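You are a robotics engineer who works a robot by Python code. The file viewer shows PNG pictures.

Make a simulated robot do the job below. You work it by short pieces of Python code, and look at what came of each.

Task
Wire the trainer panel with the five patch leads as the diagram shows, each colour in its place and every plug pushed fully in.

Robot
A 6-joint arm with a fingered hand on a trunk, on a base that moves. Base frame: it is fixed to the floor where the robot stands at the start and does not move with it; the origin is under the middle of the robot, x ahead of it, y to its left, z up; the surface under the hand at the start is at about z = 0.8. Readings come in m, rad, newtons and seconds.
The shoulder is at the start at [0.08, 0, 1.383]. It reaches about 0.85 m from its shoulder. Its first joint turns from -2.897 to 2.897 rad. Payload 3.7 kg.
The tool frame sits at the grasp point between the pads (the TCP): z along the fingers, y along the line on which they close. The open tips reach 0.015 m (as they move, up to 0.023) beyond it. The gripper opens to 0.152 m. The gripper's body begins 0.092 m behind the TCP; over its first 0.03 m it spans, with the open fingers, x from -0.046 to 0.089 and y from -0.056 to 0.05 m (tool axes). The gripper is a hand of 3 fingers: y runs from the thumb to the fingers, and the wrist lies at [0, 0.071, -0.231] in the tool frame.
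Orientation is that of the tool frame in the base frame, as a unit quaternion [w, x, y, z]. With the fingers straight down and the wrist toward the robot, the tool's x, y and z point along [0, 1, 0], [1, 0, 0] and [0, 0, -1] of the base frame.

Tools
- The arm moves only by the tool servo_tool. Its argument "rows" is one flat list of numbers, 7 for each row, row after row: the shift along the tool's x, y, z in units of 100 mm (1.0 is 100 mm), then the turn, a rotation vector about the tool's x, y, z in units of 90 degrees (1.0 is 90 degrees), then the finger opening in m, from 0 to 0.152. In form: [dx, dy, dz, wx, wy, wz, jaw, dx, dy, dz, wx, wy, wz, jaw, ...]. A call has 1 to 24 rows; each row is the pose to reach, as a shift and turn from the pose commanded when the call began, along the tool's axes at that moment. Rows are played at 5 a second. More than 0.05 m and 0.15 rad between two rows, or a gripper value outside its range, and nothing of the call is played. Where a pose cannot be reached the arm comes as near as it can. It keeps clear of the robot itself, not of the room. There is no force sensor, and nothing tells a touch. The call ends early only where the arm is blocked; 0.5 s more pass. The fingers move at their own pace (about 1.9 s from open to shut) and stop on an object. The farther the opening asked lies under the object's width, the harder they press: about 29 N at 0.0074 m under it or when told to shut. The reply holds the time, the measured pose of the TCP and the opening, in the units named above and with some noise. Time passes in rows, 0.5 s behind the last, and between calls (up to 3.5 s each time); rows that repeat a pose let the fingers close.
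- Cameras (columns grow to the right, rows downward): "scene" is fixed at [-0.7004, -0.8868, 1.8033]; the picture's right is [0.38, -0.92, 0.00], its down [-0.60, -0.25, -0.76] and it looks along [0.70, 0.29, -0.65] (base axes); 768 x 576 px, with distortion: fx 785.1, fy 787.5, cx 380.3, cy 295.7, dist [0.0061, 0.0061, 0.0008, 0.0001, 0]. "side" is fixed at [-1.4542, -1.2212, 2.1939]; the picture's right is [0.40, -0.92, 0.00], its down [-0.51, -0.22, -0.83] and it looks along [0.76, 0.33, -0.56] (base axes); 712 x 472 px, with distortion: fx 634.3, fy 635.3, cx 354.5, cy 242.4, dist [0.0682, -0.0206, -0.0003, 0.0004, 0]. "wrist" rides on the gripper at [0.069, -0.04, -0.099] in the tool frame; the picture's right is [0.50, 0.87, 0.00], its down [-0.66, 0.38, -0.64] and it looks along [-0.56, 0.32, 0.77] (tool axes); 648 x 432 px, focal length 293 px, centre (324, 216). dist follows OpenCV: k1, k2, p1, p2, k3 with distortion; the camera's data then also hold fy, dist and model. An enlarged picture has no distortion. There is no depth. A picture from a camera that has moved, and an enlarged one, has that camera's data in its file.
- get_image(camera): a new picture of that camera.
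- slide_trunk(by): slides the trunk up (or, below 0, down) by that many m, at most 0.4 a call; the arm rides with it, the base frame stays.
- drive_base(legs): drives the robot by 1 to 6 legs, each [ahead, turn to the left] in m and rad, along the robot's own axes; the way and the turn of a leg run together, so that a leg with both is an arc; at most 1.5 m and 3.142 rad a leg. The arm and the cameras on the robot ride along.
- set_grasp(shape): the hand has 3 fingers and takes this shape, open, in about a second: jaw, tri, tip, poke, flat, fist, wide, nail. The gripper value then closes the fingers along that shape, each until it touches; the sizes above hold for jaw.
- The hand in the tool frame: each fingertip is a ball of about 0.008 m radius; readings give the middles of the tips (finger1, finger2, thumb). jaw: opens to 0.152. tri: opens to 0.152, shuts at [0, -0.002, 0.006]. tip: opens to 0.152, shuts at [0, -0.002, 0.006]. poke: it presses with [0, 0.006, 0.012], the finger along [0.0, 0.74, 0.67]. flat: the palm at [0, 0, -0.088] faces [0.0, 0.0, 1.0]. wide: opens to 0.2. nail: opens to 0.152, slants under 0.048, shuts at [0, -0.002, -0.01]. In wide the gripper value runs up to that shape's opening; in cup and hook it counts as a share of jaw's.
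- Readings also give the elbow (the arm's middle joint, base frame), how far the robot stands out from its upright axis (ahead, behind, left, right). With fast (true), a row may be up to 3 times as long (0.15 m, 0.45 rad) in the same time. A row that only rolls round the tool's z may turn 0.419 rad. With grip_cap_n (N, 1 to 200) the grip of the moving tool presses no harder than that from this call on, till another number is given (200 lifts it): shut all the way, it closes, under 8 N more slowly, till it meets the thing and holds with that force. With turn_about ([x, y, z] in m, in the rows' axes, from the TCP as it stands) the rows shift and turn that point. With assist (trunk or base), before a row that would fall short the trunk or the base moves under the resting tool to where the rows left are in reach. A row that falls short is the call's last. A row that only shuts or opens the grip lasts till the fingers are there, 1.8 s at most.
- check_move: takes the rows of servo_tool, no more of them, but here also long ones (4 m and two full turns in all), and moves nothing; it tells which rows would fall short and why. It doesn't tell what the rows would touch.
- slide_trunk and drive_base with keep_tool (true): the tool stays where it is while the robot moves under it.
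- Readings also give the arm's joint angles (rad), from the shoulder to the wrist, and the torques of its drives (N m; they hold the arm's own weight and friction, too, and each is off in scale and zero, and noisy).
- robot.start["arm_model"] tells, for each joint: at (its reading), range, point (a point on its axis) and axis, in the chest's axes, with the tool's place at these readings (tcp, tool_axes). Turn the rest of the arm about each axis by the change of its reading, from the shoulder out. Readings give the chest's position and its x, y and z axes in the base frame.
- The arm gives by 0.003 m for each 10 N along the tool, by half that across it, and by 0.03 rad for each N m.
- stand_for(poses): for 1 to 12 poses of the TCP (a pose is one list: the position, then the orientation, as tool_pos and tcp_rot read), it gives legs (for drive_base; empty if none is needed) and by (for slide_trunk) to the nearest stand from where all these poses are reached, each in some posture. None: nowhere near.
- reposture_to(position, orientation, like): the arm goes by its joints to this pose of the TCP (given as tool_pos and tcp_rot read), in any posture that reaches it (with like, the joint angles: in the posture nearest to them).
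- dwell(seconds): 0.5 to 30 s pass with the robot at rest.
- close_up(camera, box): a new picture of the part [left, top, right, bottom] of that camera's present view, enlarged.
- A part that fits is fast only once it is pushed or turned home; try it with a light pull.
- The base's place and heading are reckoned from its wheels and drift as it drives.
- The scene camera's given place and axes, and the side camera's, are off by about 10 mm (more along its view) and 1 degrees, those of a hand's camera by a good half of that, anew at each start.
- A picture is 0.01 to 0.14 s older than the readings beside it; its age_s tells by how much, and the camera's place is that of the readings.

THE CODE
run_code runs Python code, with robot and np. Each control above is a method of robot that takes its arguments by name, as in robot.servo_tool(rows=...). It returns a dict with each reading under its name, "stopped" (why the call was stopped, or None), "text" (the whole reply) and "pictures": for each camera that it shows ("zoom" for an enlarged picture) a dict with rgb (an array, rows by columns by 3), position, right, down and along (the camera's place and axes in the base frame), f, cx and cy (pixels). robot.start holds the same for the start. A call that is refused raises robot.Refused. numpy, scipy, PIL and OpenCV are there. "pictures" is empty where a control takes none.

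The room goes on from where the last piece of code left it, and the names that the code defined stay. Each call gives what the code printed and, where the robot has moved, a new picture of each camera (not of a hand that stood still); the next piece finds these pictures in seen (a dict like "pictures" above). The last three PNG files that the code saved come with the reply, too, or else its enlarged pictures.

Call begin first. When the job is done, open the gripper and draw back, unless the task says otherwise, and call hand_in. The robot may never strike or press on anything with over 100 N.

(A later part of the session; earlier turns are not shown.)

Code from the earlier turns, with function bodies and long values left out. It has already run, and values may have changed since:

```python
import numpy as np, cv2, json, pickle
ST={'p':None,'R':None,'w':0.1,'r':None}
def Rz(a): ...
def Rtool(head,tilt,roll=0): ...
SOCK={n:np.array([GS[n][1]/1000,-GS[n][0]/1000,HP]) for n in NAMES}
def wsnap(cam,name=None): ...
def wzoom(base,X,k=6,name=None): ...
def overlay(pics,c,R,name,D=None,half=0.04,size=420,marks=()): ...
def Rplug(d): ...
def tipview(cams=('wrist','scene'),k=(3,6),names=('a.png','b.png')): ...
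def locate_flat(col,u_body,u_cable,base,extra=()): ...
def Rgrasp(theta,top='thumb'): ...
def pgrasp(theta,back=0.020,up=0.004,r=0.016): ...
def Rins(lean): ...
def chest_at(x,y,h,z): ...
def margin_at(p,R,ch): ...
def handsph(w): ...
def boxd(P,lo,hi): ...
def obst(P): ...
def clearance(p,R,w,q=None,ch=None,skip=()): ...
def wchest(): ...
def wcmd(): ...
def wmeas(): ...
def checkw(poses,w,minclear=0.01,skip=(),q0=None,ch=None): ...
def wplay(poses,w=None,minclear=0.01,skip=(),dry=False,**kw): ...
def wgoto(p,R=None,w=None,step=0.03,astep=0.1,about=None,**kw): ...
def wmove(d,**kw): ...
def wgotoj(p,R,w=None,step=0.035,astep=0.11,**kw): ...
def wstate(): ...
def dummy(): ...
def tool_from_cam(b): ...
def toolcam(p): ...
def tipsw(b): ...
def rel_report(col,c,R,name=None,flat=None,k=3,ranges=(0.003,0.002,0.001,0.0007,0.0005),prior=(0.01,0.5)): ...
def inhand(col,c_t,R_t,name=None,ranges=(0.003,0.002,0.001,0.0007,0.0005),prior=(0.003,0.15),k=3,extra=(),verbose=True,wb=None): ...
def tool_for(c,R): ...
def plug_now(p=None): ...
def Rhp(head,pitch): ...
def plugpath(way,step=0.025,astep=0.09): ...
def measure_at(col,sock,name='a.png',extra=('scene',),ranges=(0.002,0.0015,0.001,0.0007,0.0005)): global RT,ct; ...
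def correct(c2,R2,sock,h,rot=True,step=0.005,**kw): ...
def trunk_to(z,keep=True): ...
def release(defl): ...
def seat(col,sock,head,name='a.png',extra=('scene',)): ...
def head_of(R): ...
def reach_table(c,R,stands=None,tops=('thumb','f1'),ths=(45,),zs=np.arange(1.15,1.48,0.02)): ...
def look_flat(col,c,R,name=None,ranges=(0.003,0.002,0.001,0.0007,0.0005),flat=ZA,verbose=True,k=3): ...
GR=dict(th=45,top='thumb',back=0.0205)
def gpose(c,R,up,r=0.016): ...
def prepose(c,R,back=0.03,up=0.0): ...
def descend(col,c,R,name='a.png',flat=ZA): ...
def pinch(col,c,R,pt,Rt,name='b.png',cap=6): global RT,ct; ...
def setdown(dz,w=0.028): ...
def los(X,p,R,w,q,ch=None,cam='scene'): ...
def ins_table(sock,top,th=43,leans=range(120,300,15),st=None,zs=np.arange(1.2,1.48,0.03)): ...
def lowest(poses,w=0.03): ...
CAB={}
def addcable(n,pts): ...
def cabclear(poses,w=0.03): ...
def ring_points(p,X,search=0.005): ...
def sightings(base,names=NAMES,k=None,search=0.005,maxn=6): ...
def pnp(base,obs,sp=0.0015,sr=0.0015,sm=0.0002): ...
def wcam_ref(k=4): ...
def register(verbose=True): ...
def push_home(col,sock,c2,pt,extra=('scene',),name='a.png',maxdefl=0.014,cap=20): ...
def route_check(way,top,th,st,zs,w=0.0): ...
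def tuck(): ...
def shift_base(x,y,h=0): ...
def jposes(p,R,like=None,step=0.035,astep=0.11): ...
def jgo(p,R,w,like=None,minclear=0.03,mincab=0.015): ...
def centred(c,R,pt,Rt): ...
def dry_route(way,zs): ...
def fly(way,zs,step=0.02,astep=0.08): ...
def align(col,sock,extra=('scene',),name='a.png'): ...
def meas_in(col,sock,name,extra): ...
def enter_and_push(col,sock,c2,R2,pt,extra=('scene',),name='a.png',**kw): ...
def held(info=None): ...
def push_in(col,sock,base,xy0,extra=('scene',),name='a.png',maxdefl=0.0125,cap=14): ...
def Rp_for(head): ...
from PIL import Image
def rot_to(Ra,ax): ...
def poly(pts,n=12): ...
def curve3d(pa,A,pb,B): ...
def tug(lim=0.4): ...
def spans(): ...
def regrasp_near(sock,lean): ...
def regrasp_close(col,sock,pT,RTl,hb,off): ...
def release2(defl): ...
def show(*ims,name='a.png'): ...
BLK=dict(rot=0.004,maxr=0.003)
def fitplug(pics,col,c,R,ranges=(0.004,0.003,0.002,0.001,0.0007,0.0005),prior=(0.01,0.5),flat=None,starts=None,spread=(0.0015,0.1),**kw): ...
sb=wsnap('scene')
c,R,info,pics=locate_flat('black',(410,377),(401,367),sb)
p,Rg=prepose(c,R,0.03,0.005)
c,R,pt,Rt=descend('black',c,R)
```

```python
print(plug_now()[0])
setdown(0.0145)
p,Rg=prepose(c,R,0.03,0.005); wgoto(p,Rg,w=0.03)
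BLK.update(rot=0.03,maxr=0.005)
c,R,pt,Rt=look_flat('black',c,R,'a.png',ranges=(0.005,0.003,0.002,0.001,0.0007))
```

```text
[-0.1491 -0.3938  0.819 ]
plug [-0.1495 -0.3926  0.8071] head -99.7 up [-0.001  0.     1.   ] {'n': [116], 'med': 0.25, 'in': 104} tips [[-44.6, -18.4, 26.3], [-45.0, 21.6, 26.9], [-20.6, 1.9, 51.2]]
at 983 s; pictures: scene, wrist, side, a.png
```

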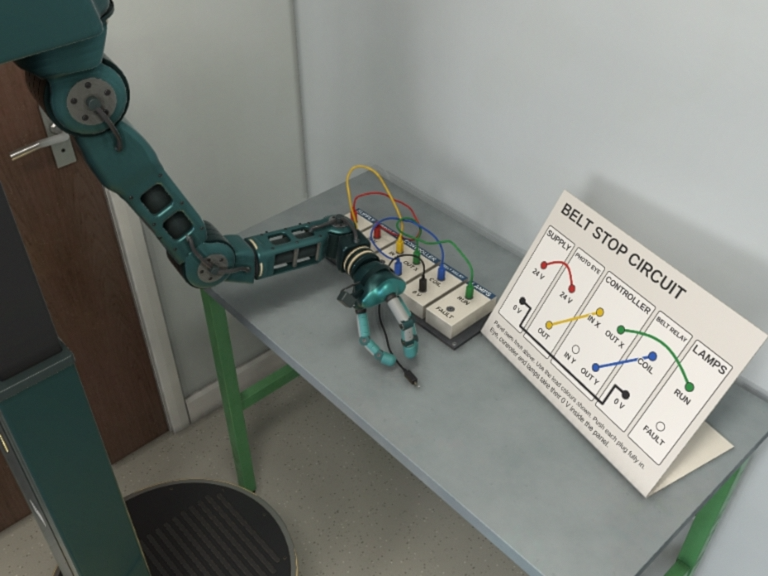

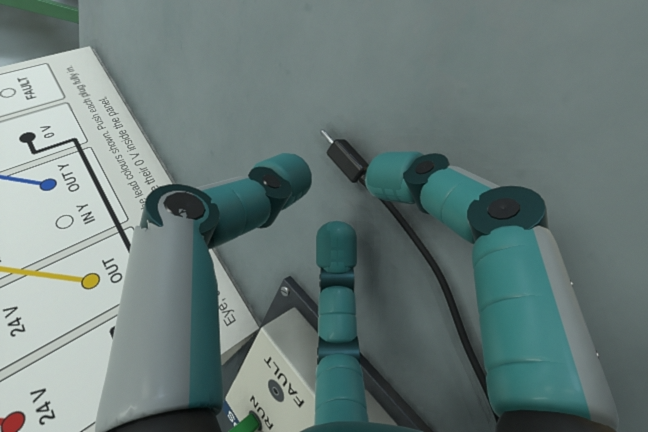

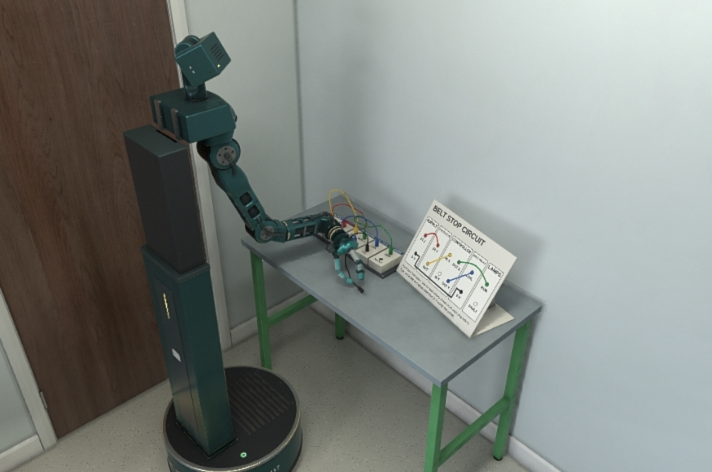

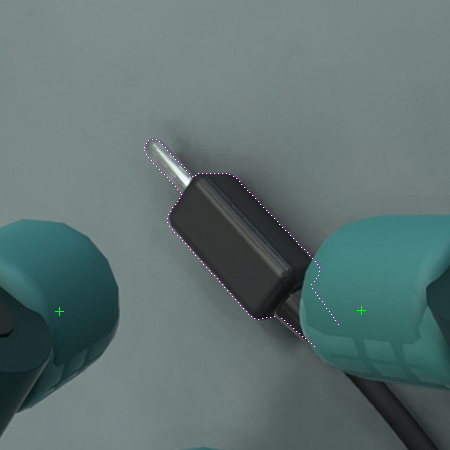

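```python
BLK.update(rot=0.004,maxr=0.003); R=Rhp(-99.6,0)
c,R,pt,Rt=descend('black',c,R)
print(centred(c,R,pt,Rt),'cmd z',wcmd()[0][2],'cam z',pt[2],'plug',c, 'goal',prepose(c,R,0,0)[0])
z=wzoom(wsnap('scene'),c,6); Image.fromarray(z['rgb']).save('b.png')
```

```text
plug [-0.1495 -0.3926  0.8071] head -99.7 up [-0.001  0.     1.   ] {'n': [114], 'med': 0.3, 'in': 101} tips [[-44.6, -18.3, 26.2], [-44.9, 21.7, 26.9], [-20.6, 1.9, 51.2]]
plug [-0.1483 -0.3929  0.8069] head -99.9 up [-0.001 -0.001  1.   ] {'n': [123], 'med': 0.42, 'in': 81} tips [[-22.0, -18.3, 12.8], [-22.3, 17.6, 12.8], [0.2, 0.4, 35.1]]
plug [-0.1489 -0.3928  0.8065] head -99.9 up [-0.001 -0.     1.   ] {'n': [121], 'med': 0.55, 'in': 77} tips [[-22.6, -19.2, 3.7], [-22.7, 16.7, 3.7], [-0.3, -0.7, 26.0]]
True cmd z 0.8212042457012564 cam z 0.8221916591200801 plug [-0.1489 -0.3928  0.8065] goal [-0.1456 -0.374   0.8194]
at 985 s; pictures: scene, wrist, side, a.png, b.png
```

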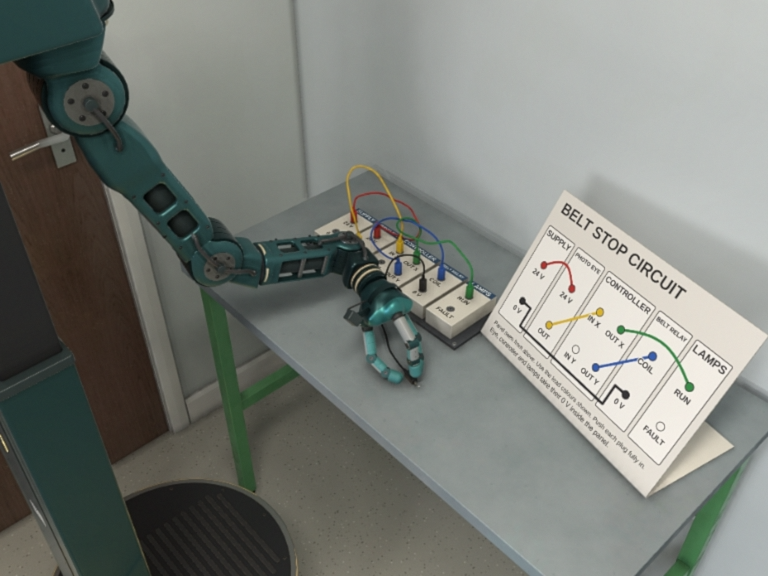

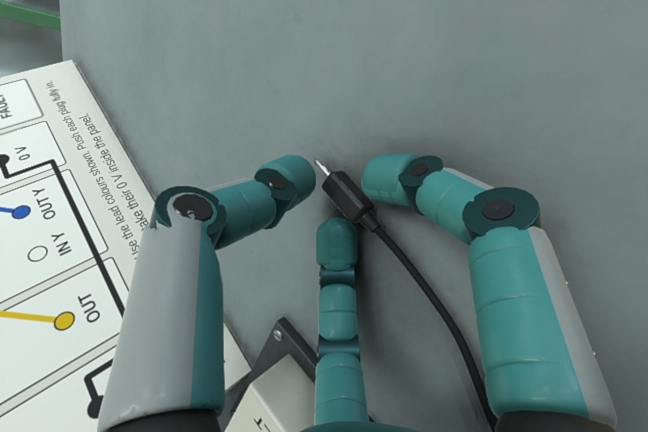

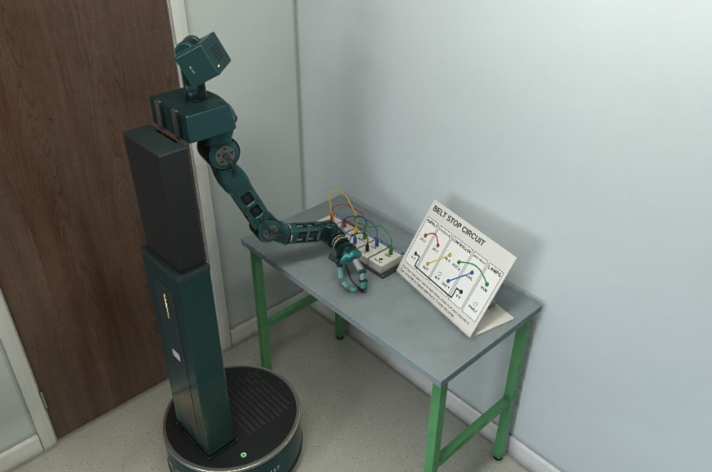

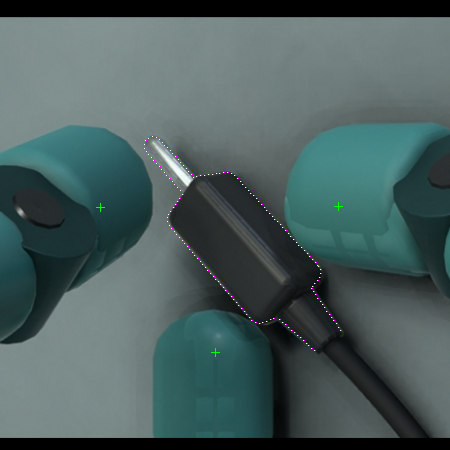

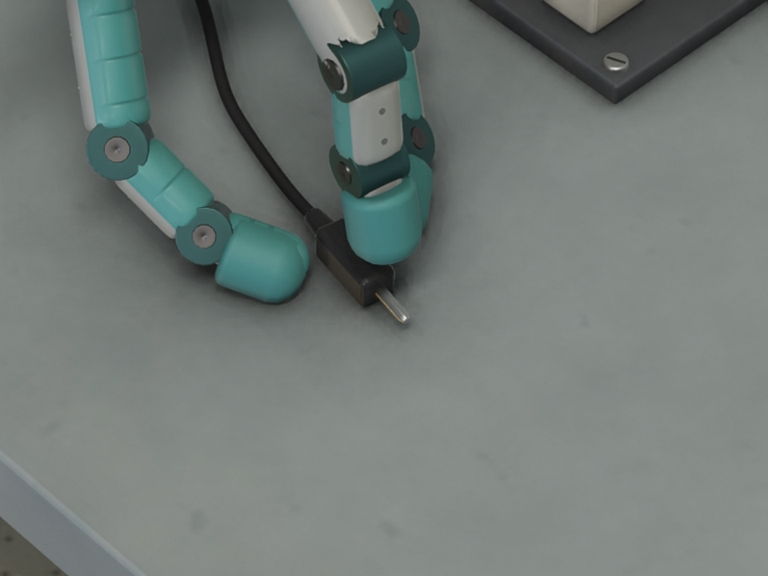

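```python
pinch('black',c,R,pt,Rt,name='a.png',cap=7)
BLK.update(rot=0.04,maxr=0.0015)
ct,RT=inhand('black',np.array([0.0010,-0.0043,0.0226]),Rgrasp(50.5,'thumb').T,'b.png',prior=(0.0007,0.1))
```

```text
plug [-0.1493 -0.392   0.8067] head -99.7 up [-0.     0.001  1.   ] {'n': [73], 'med': 0.61, 'in': 48} tips [[-20.8, -14.0, 3.1], [-21.7, 13.8, 3.0], [-2.4, 0.4, 19.9]]
in hand c [-1.1 -5.  23. ] ax [ 0.0016 -0.7043  0.7099] tilt from z 44.8 tip [ -1.1 -15.1  33.2] {'n': [46], 'med': 0.23, 'in': 36} w 0.0086
  tips in plug frame mm [[-20.9, -13.1, 4.3], [-20.3, 11.8, 5.0], [-13.6, -1.5, 13.9]]
in hand c [-0.8 -4.7 22.9] ax [-0.0235 -0.653   0.757 ] tilt from z 40.8 tip [ -1.1 -14.   33.7] {'n': [49], 'med': 0.45, 'in': 44} w 0.0086
  tips in plug frame mm [[-21.1, -12.3, 2.4], [-20.0, 12.6, 4.2], [-14.2, -1.3, 13.0]]
at 989 s; pictures: scene, wrist, side, a.png, b.png
```

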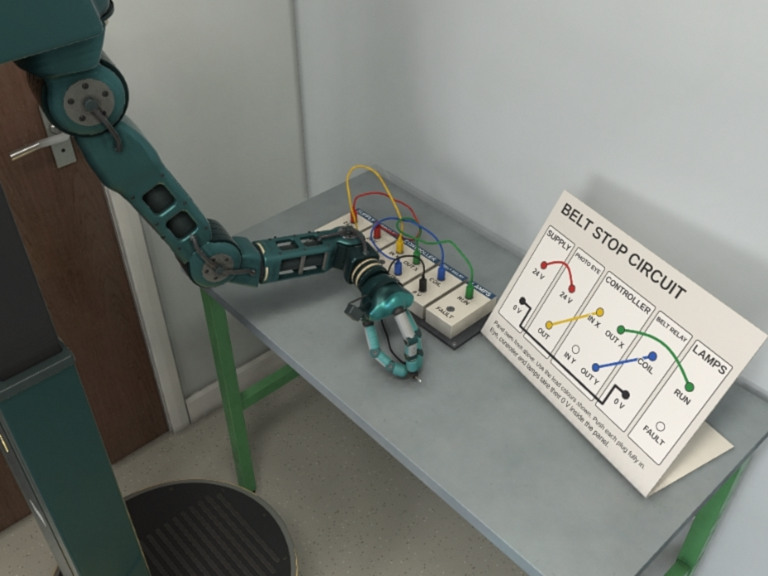

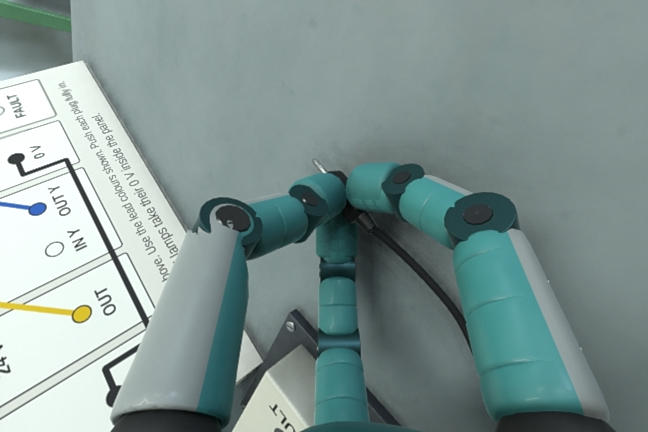

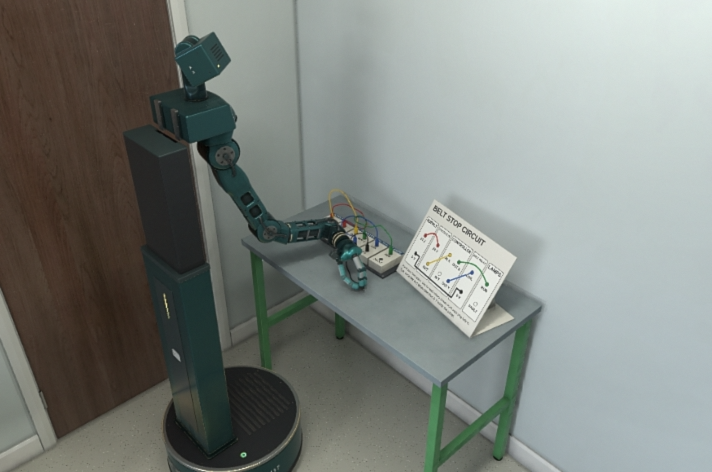

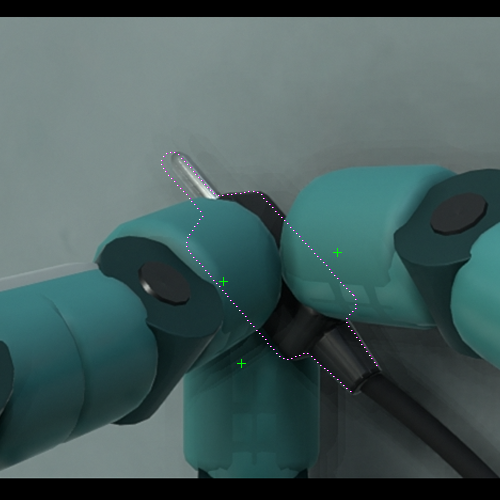

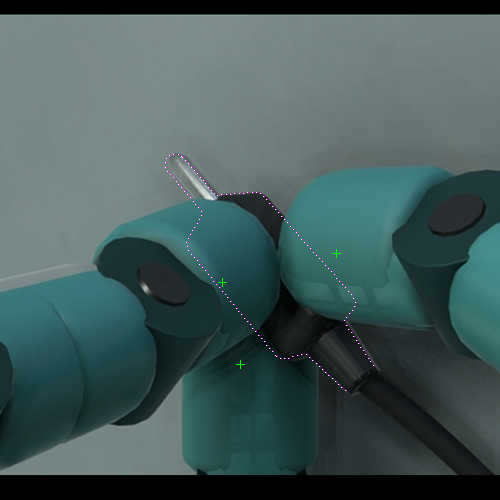

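```python
wmove([0,0,0.02],skip=('table',),minclear=-0.003)
ct,RT=inhand('black',ct,RT,'a.png',prior=(0.0007,0.1))
CAB.pop('blk',None)
LEAN=-198; S=SOCK['sup0']
way=[(np.array([-0.145,-0.33,0.868]),Rhp(-100,15)),(np.array([-0.125,-0.26,0.865]),Rhp(-115,50)),(np.array([-0.12,-0.19,0.87]),Rhp(-145,78)),(np.array([-0.10,-0.10,0.878]),Rhp(-175,90)),(np.array([-0.055,-0.03,0.878]),Rhp(-195,90)),(S+[-0.002,-0.002,0.026],Rhp(LEAN,90))]
zs=[1.40,1.46,1.47,1.47,1.47,1.47]
if dry_route(way,zs): fly(way[:3],zs[:3])
```

```text
in hand c [-0.1 -4.  23.2] ax [ 0.0083 -0.6516  0.7585] tilt from z 40.7 tip [ -0.  -13.3  34. ] {'n': [58], 'med': 0.12, 'in': 56} w 0.0077
  tips in plug frame mm [[-20.5, -12.2, 3.4], [-20.2, 12.7, 4.5], [-13.5, -0.3, 12.3]]
[-0.14 -0.33  0.87] 1.4 m 0.38 sl 0.032 j 0.14 (0.0437, 'f2mid', 'table') [ 0.1  0.2  0.   1.3 -1.3 -1.6 -1.5] (0.087, 'wrist', 'grn')
[-0.12 -0.26  0.86] 1.46 m 0.3 sl 0.045 j 0.07 (0.071, 'f2pip', 'plug_r0') [ 0.3  0.3  0.   1.3 -0.7 -1.7 -1.5] (0.093, 'f2pip', 'grn')
[-0.12 -0.19  0.87] 1.47 m 0.22 sl 0.079 j 0.06 (0.071, 'f2pip', 'plug_r0') [ 0.4  0.1  0.   1.6 -0.2 -1.8 -1. ] (0.093, 'f2pip', 'grn')
[-0.1  -0.1   0.88] 1.47 m 0.23 sl 0.128 j 0.12 (0.0821, 'thmid', 'table') [ 0.1 -0.1  0.   1.8 -0.  -1.7 -0.1] (0.096, 'f1tip', 'yel')
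[-0.06 -0.03  0.88] 1.47 m 0.35 sl 0.123 j 0.15 (0.0767, 'f2mid', 'plug_eyeout') [-0.3  0.1  0.   1.5 -0.  -1.6  0.6] (0.059, 'f2tip', 'yel')
[-0.   -0.    0.87] 1.47 m 0.37 sl 0.073 j 0.09 (0.0381, 'thmid', 'panel') [-0.3  0.3  0.   1.2 -0.  -1.5  0.6] (0.031, 'f2mid', 'yel')
at 1001 s; pictures: scene, wrist, side, a.png
```

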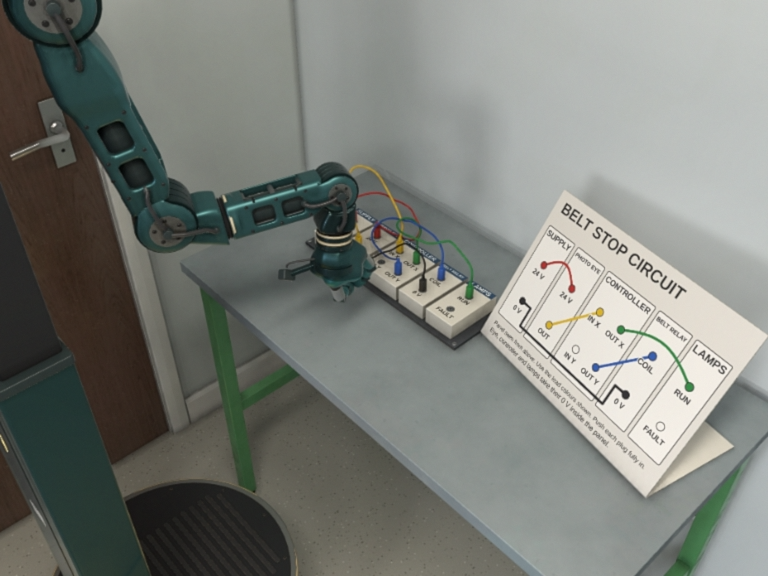

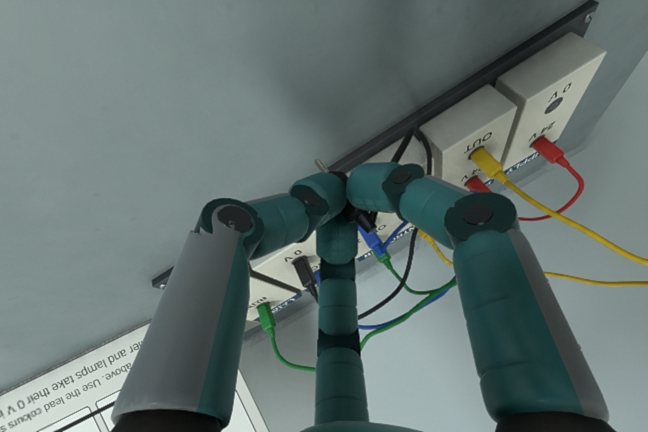

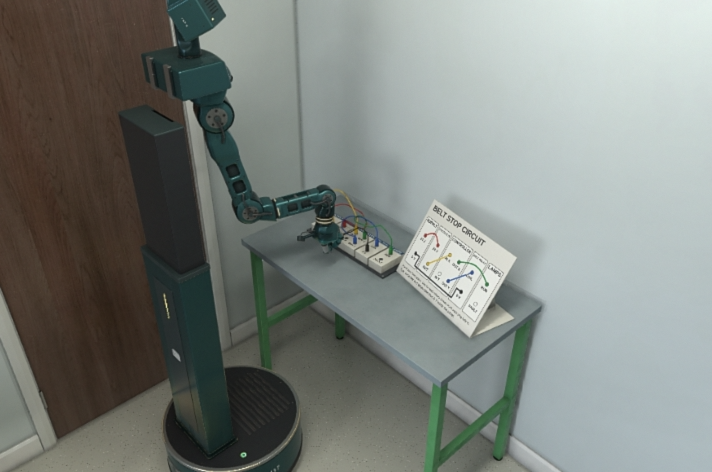

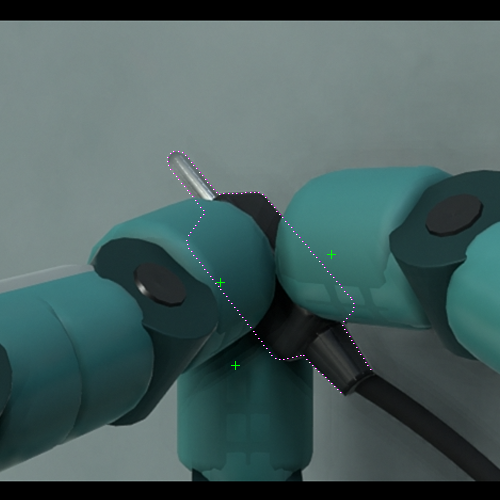

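```python
wb=wsnap('wrist'); z=wzoom(wb,np.array([-0.04,-0.13,0.85]),3); Image.fromarray(z['rgb']).save('a.png')
w2=[(np.array([-0.12,-0.15,0.885]),Rhp(-160,86))]
if dry_route(w2,[1.47]): fly(w2,[1.47])
z=wzoom(wsnap('scene'),np.array([-0.03,-0.16,0.87]),4); Image.fromarray(z['rgb']).save('b.png')
```

```text
[-0.12 -0.15  0.88] 1.47 m 0.22 sl 0.128 j 0.1 (0.0858, 'thmid', 'table') [ 0.3 -0.   0.   1.8 -0.  -1.8 -0.7] (0.1, 'f2dip', 'blu')
at 1002 s; pictures: scene, wrist, side, a.png, b.png
```

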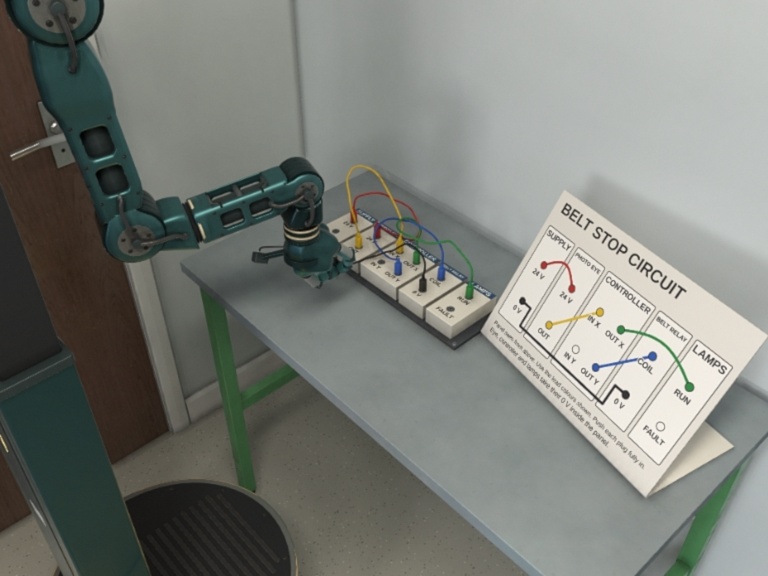

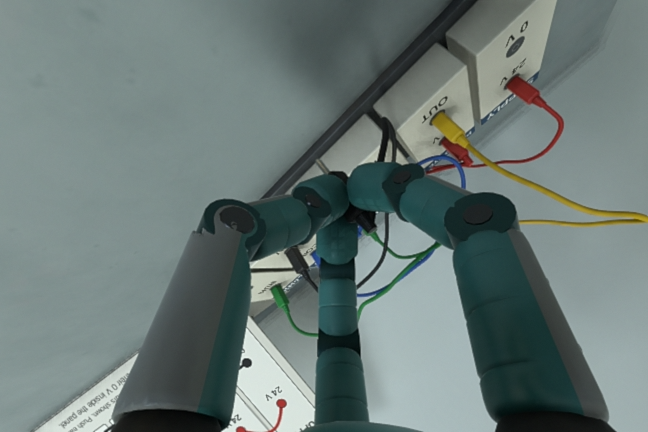

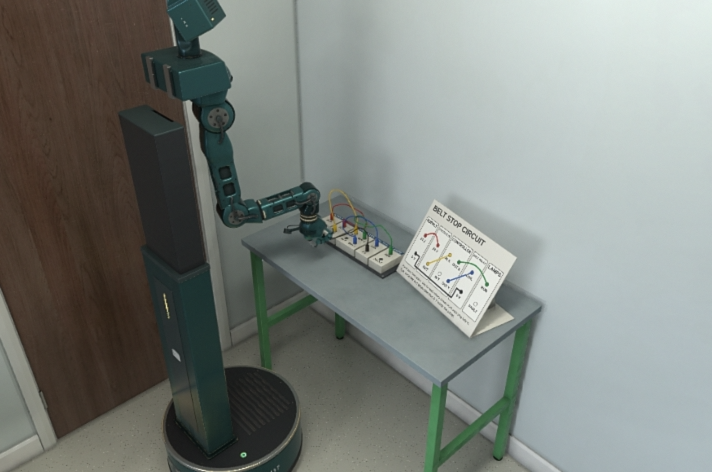

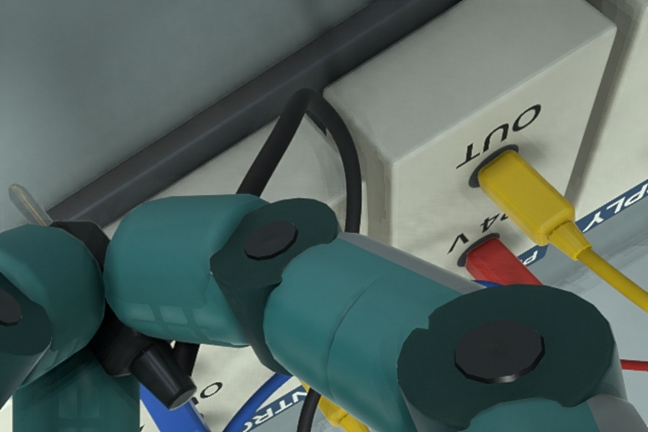

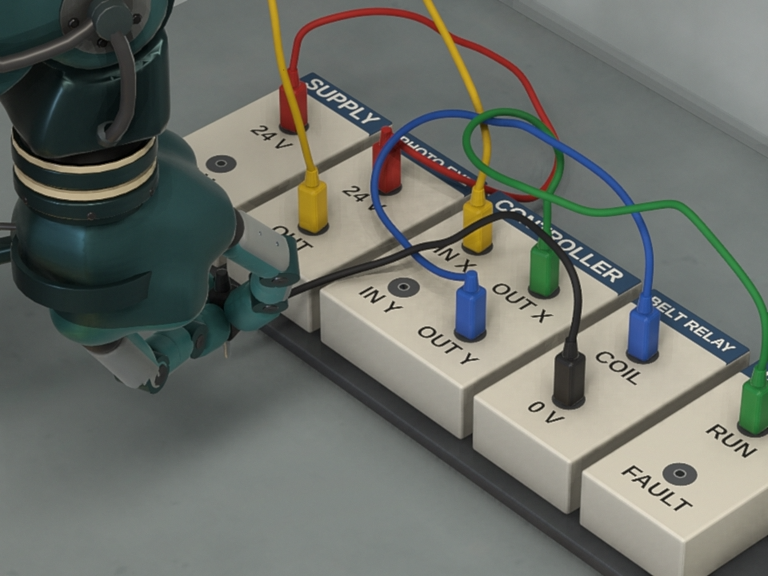

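```python
w2=[(np.array([-0.115,-0.08,0.885]),Rhp(-180,90)),(np.array([-0.085,-0.01,0.885]),Rhp(-197,90))]
if dry_route(w2,[1.47]*2): fly(w2,[1.47]*2,step=0.012)
print(ST['r']['joint torques'],ST['r']['width'])
z=wzoom(wsnap('scene'),np.array([-0.03,-0.12,0.87]),4); Image.fromarray(z['rgb']).save('b.png')
```

```text
[-0.12 -0.08  0.88] 1.47 m 0.24 sl 0.165 j 0.15 (0.0891, 'thmid', 'table') [-0.  -0.1  0.   1.8 -0.  -1.7  0.1] (0.111, 'f1tip', 'yel')
[-0.08 -0.01  0.88] 1.47 m 0.32 sl 0.142 j 0.14 (0.0891, 'thmid', 'table') [-0.4  0.   0.   1.6 -0.  -1.7  0.7] (0.095, 'f2tip', 'yel')
[-0.39, 6.48, 0.12, 3.46, -0.12, 0.19, 0.03] 0.0072
at 1005 s; pictures: scene, wrist, side, b.png
```

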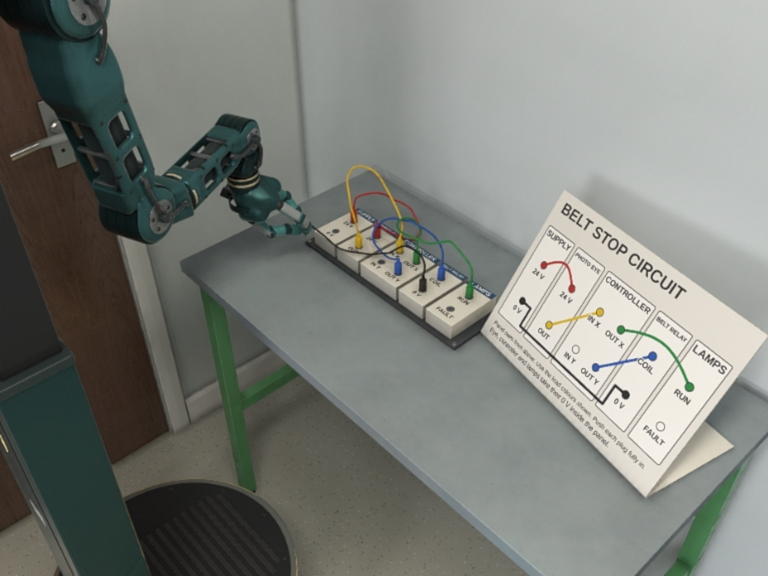

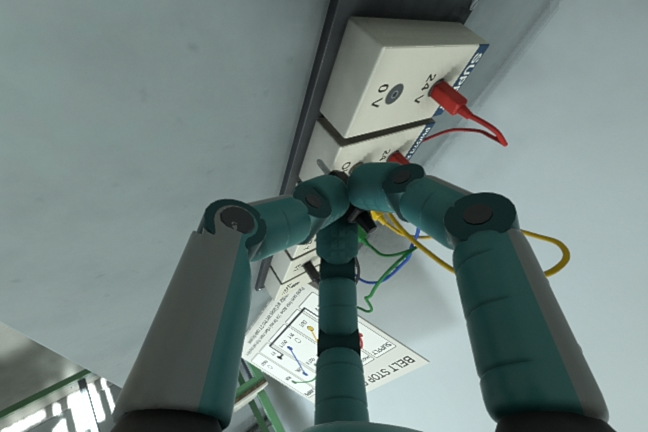

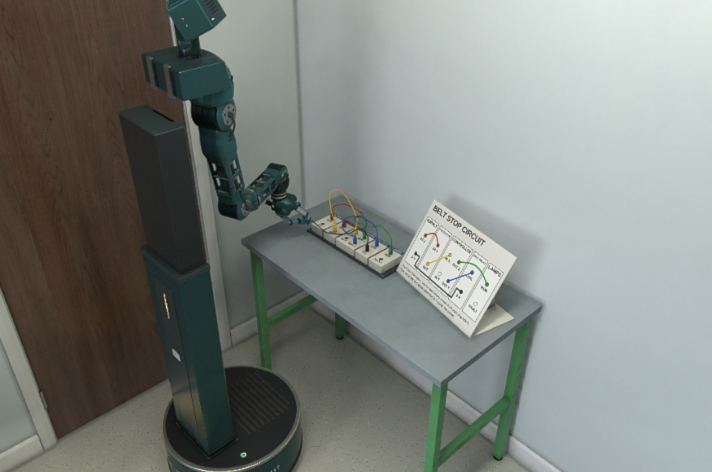

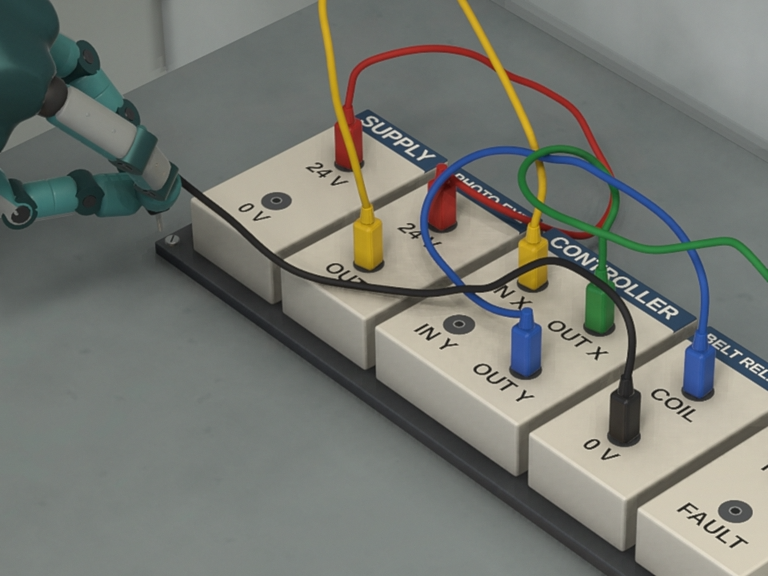

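```python
w2=[(np.array([-0.04,-0.004,0.877]),Rhp(LEAN,90)),(S+[-0.002,-0.002,0.026],Rhp(LEAN,90))]
if dry_route(w2,[1.47]*2): fly(w2,[1.47]*2,step=0.008)
BLK.update(rot=0.04,maxr=0.002)
c2,R2,pt,Rt=measure_at('black','sup0','a.png',('scene',))
z=wzoom(wsnap('scene'),np.array([-0.0,-0.10,0.87]),4); Image.fromarray(z['rgb']).save('b.png')
```

```text
[-0.04 -0.    0.88] 1.47 m 0.32 sl 0.105 j 0.07 (0.0687, 'thmid', 'panel') [-0.3  0.2  0.   1.4 -0.  -1.6  0.7] (0.059, 'f2dip', 'yel')
[-0.   -0.    0.87] 1.47 m 0.39 sl 0.074 j 0.11 (0.0381, 'thmid', 'panel') [-0.3  0.3  0.   1.2 -0.  -1.5  0.7] (0.031, 'f2mid', 'yel')
pnp 6 tip-sock [-0.68 -2.53 12.97] face-sock [-1.51 -2.13 27.24] ax [ 0.0586 -0.0277 -0.9979] {'n': [60, 24], 'med': 0.21, 'in': 75} ct [-0.  -2.3 23.8] tilt 36.9 tool-cmd [-1.2  0.3  0.7]
   tq [0.09, 9.73, 0.16, 3.42, -0.11, 0.04, -0.02] w 0.0066
at 1008 s; pictures: scene, wrist, side, a.png, b.png
```

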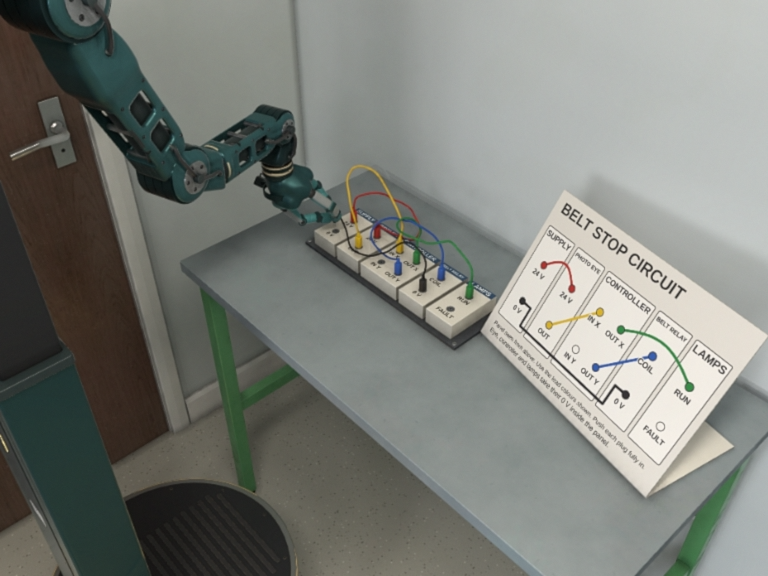

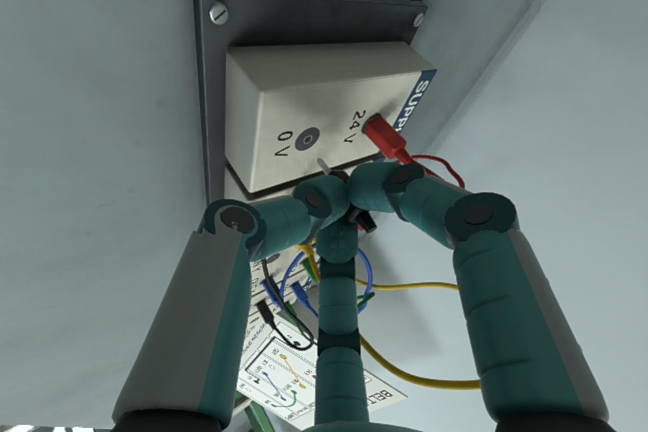

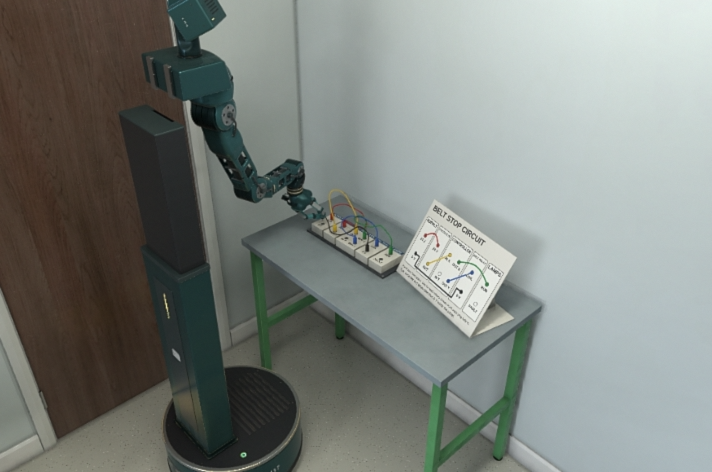

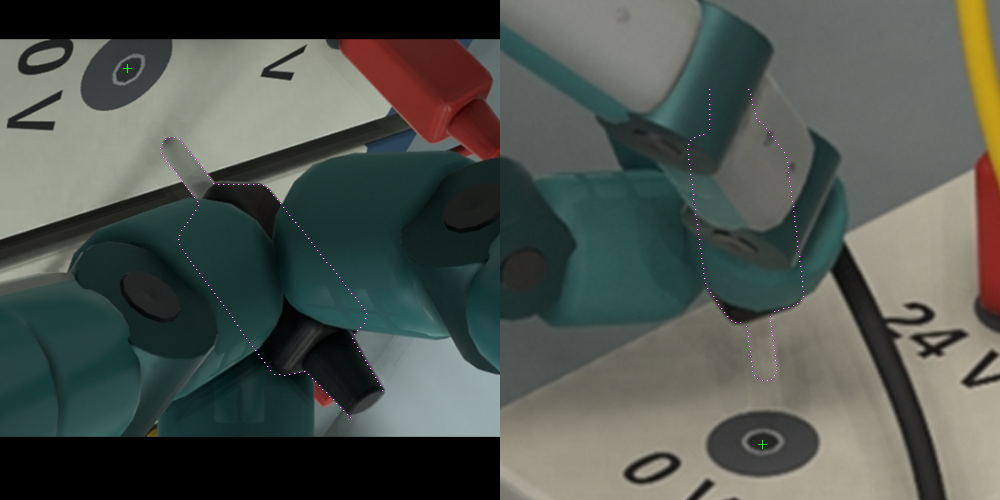

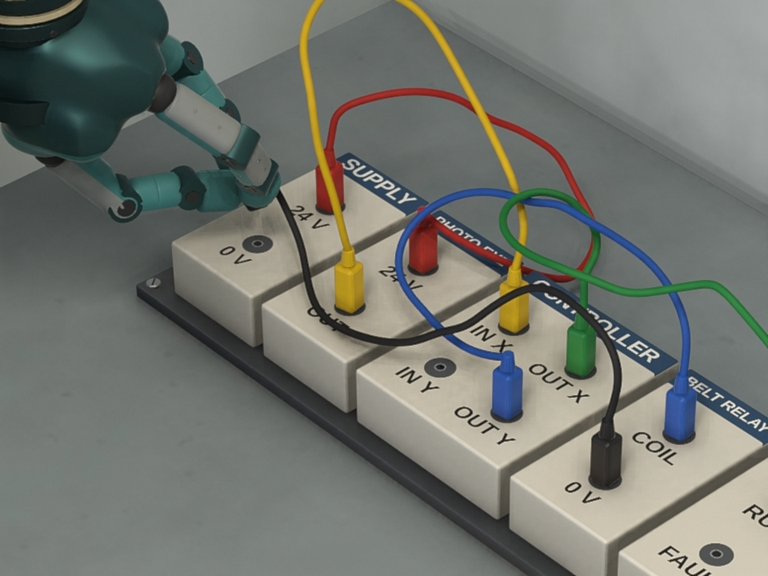

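```python
LEAN=-170
w2=[(S+[0,0,0.024],Rhp(LEAN,90))]
if dry_route(w2,[1.47]): fly(w2,[1.47],step=0.008,astep=0.06)
c2,R2,pt,Rt=measure_at('black','sup0','a.png',('scene',))
z=wzoom(wsnap('scene'),np.array([-0.0,-0.04,0.87]),6); Image.fromarray(z['rgb']).save('b.png')
```

```text
[0.   0.   0.87] 1.47 m 0.39 sl 0.074 j 0.09 (0.0379, 'f2mid', 'plug_eyeout') [-0.2  0.3  0.   1.3 -0.  -1.6  0. ] (0.011, 'f2pip', 'yel')
pnp 2 tip-sock [-0.53 -0.36  9.47] face-sock [-0.66 -0.36 23.77] ax [ 0.0088  0.0002 -1.    ] {'n': [64, 36], 'med': 0.31, 'in': 84} ct [ 0.3 -2.4 23.3] tilt 36.2 tool-cmd [-0.2 -0.7 -0.6]
   tq [-0.41, 9.22, 0.01, 3.41, -0.03, 0.01, -0.06] w 0.0066
at 1010 s; pictures: scene, wrist, side, a.png, b.png
```

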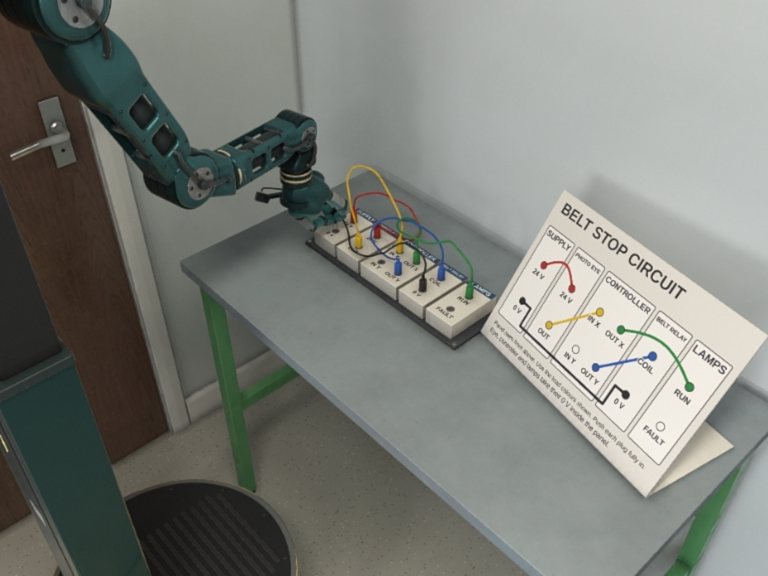

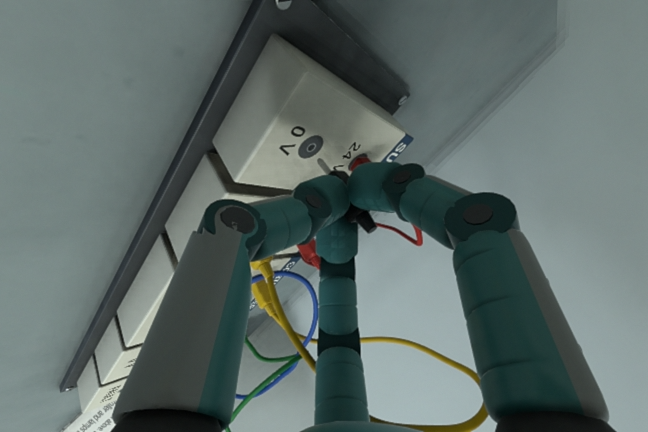

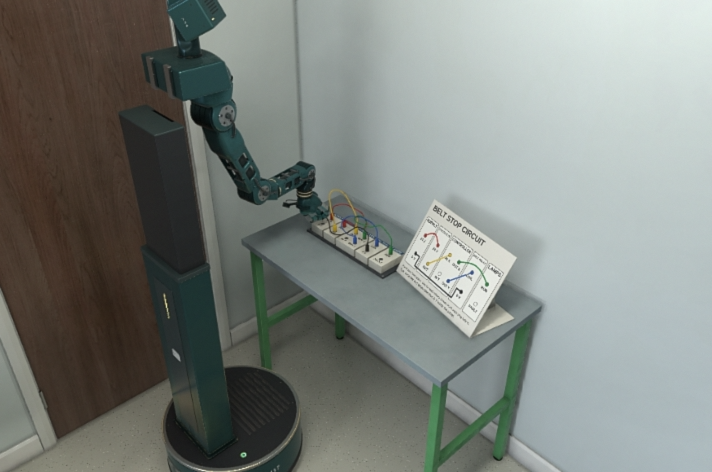

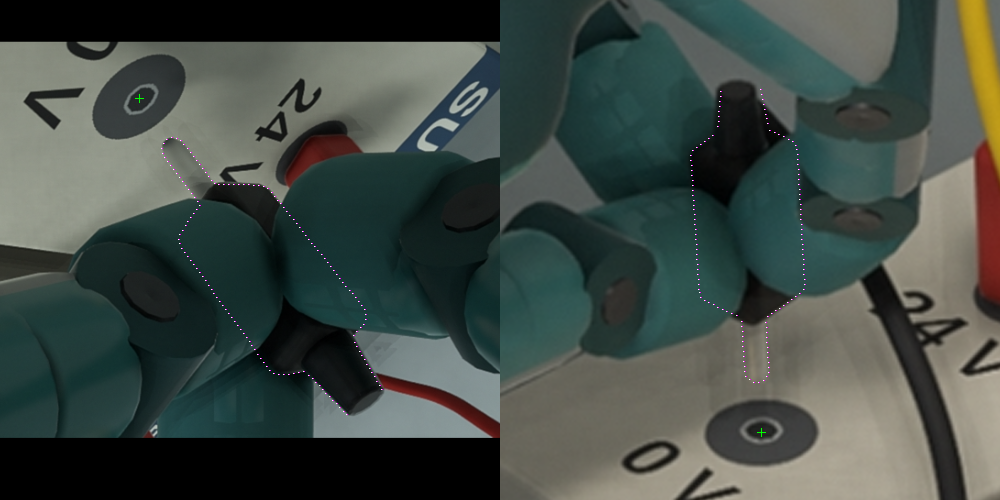

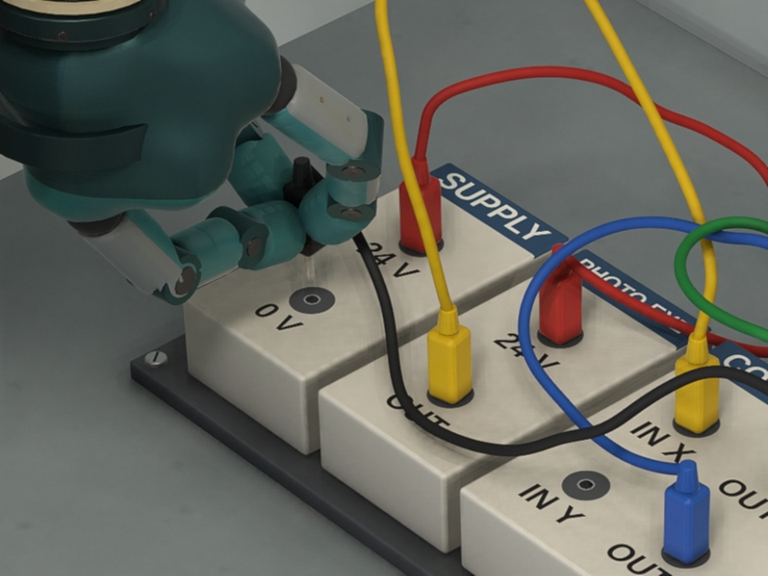

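```python
BLK.update(rot=0.03,maxr=0.002)
c2,R2,pt,Rt=align('black','sup0')
```

```text
pnp 2 tip-sock [-0.37 -0.46  9.47] face-sock [-0.63 -0.39 23.77] ax [ 0.018  -0.0045 -0.9998] {'n': [60, 36], 'med': 0.29, 'in': 82} ct [ 0.3 -2.4 23.3] tilt 35.8 tool-cmd [-0.2 -0.7 -0.6]
   tq [-0.41, 9.22, 0.01, 3.41, -0.03, 0.01, -0.06] w 0.0066
pnp 0 tip-sock [1.33 0.   3.44] face-sock [ 1.18  0.1  17.74] ax [ 0.0102 -0.0069 -0.9999] {'n': [55, 32], 'med': 0.31, 'in': 65} ct [-0.2 -2.  24.2] tilt 35.2 tool-cmd [ 0.1 -0.2  0.4]
   tq [-0.69, 9.92, -0.07, 3.13, -0.03, -0.08, 0.03] w 0.0066
pnp 0 tip-sock [-0.64  0.62  1.9 ] face-sock [-0.7   0.74 16.2 ] ax [ 0.0041 -0.008  -1.    ] {'n': [47, 38], 'med': 0.26, 'in': 69} ct [-0.2 -2.2 24.2] tilt 35.5 tool-cmd [-0.8  0.5 -0. ]
   tq [-0.23, 9.69, 0.19, 3.28, -0.03, 0.03, 0.01] w 0.0066
pnp 0 tip-sock [ 0.36 -0.08  1.49] face-sock [ 0.26  0.04 15.79] ax [ 0.0075 -0.0084 -0.9999] {'n': [51, 37], 'med': 0.27, 'in': 67} ct [ 0.1 -2.3 23.6] tilt 35.4 tool-cmd [ 0.2 -0.1 -0.9]
   tq [-0.28, 9.49, 0.34, 3.21, 0.02, 0.01, 0.05] w 0.0066
at 1012 s; pictures: scene, wrist, side, a.png
```

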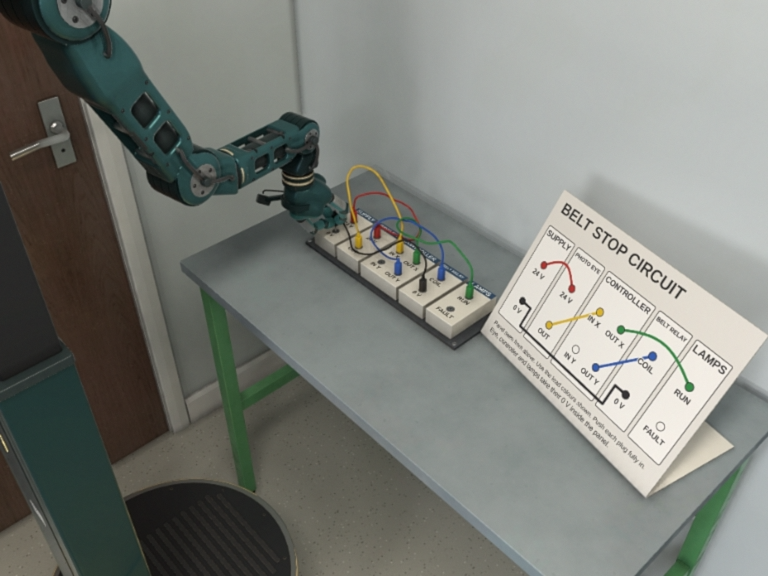

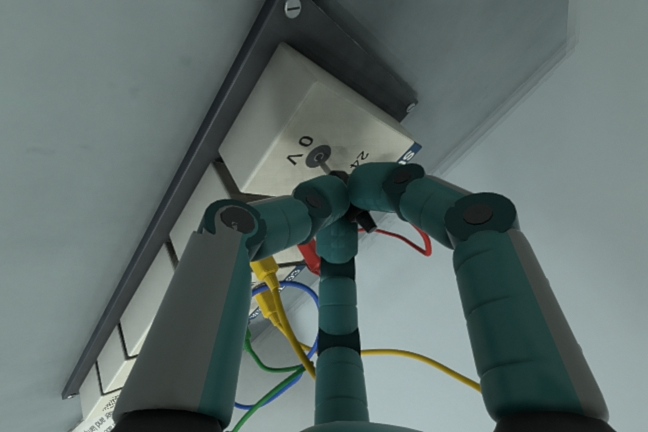

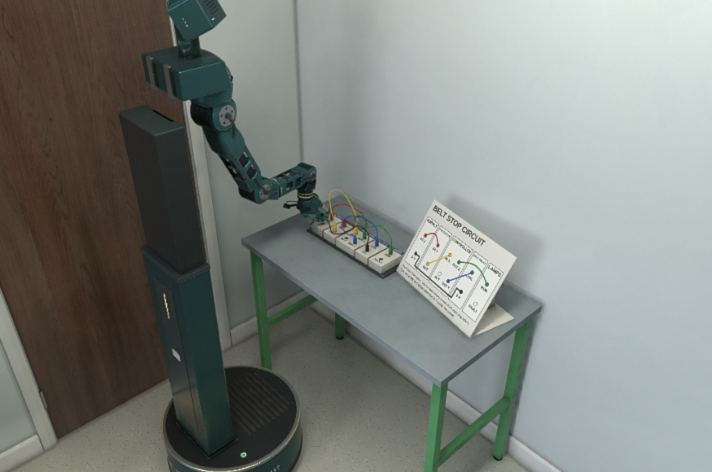

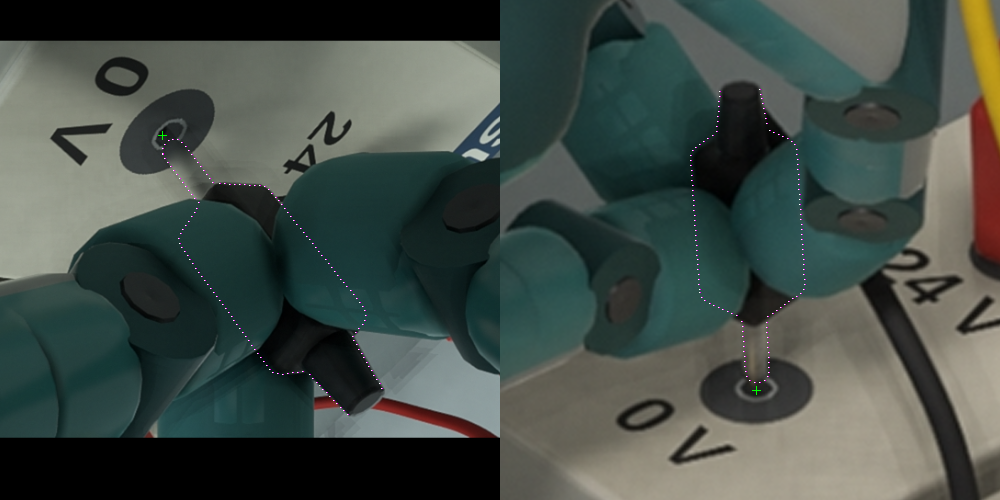

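```python
def wcam_ref(k=4):
    b=wsnap('wrist'); ob=sightings(b,k=k)
    return pnp(b,ob) if len(ob)>=1 else b
c2,R2,pt,Rt=measure_at('black','sup0','a.png',('scene',))
c2,R2,pt,Rt=measure_at('black','sup0','a.png',('scene',))
```

```text
pnp 1 tip-sock [-0.21 -0.76  1.4 ] face-sock [-0.31 -0.63 15.7 ] ax [ 0.0068 -0.0087 -0.9999] {'n': [51, 35], 'med': 0.23, 'in': 66} ct [ 0.5 -2.5 22.9] tilt 35.5 tool-cmd [ 0.3 -1.  -1.4]
   tq [-0.28, 9.49, 0.34, 3.21, 0.02, 0.01, 0.05] w 0.0066
pnp 1 tip-sock [-0.29 -0.74  1.46] face-sock [-0.37 -0.61 15.75] ax [ 0.0056 -0.0086 -0.9999] {'n': [51, 39], 'med': 0.23, 'in': 72} ct [ 0.5 -2.5 22.8] tilt 35.5 tool-cmd [ 0.3 -1.  -1.4]
   tq [-0.28, 9.49, 0.34, 3.21, 0.02, 0.01, 0.05] w 0.0066
at 1012 s; pictures: a.png
```

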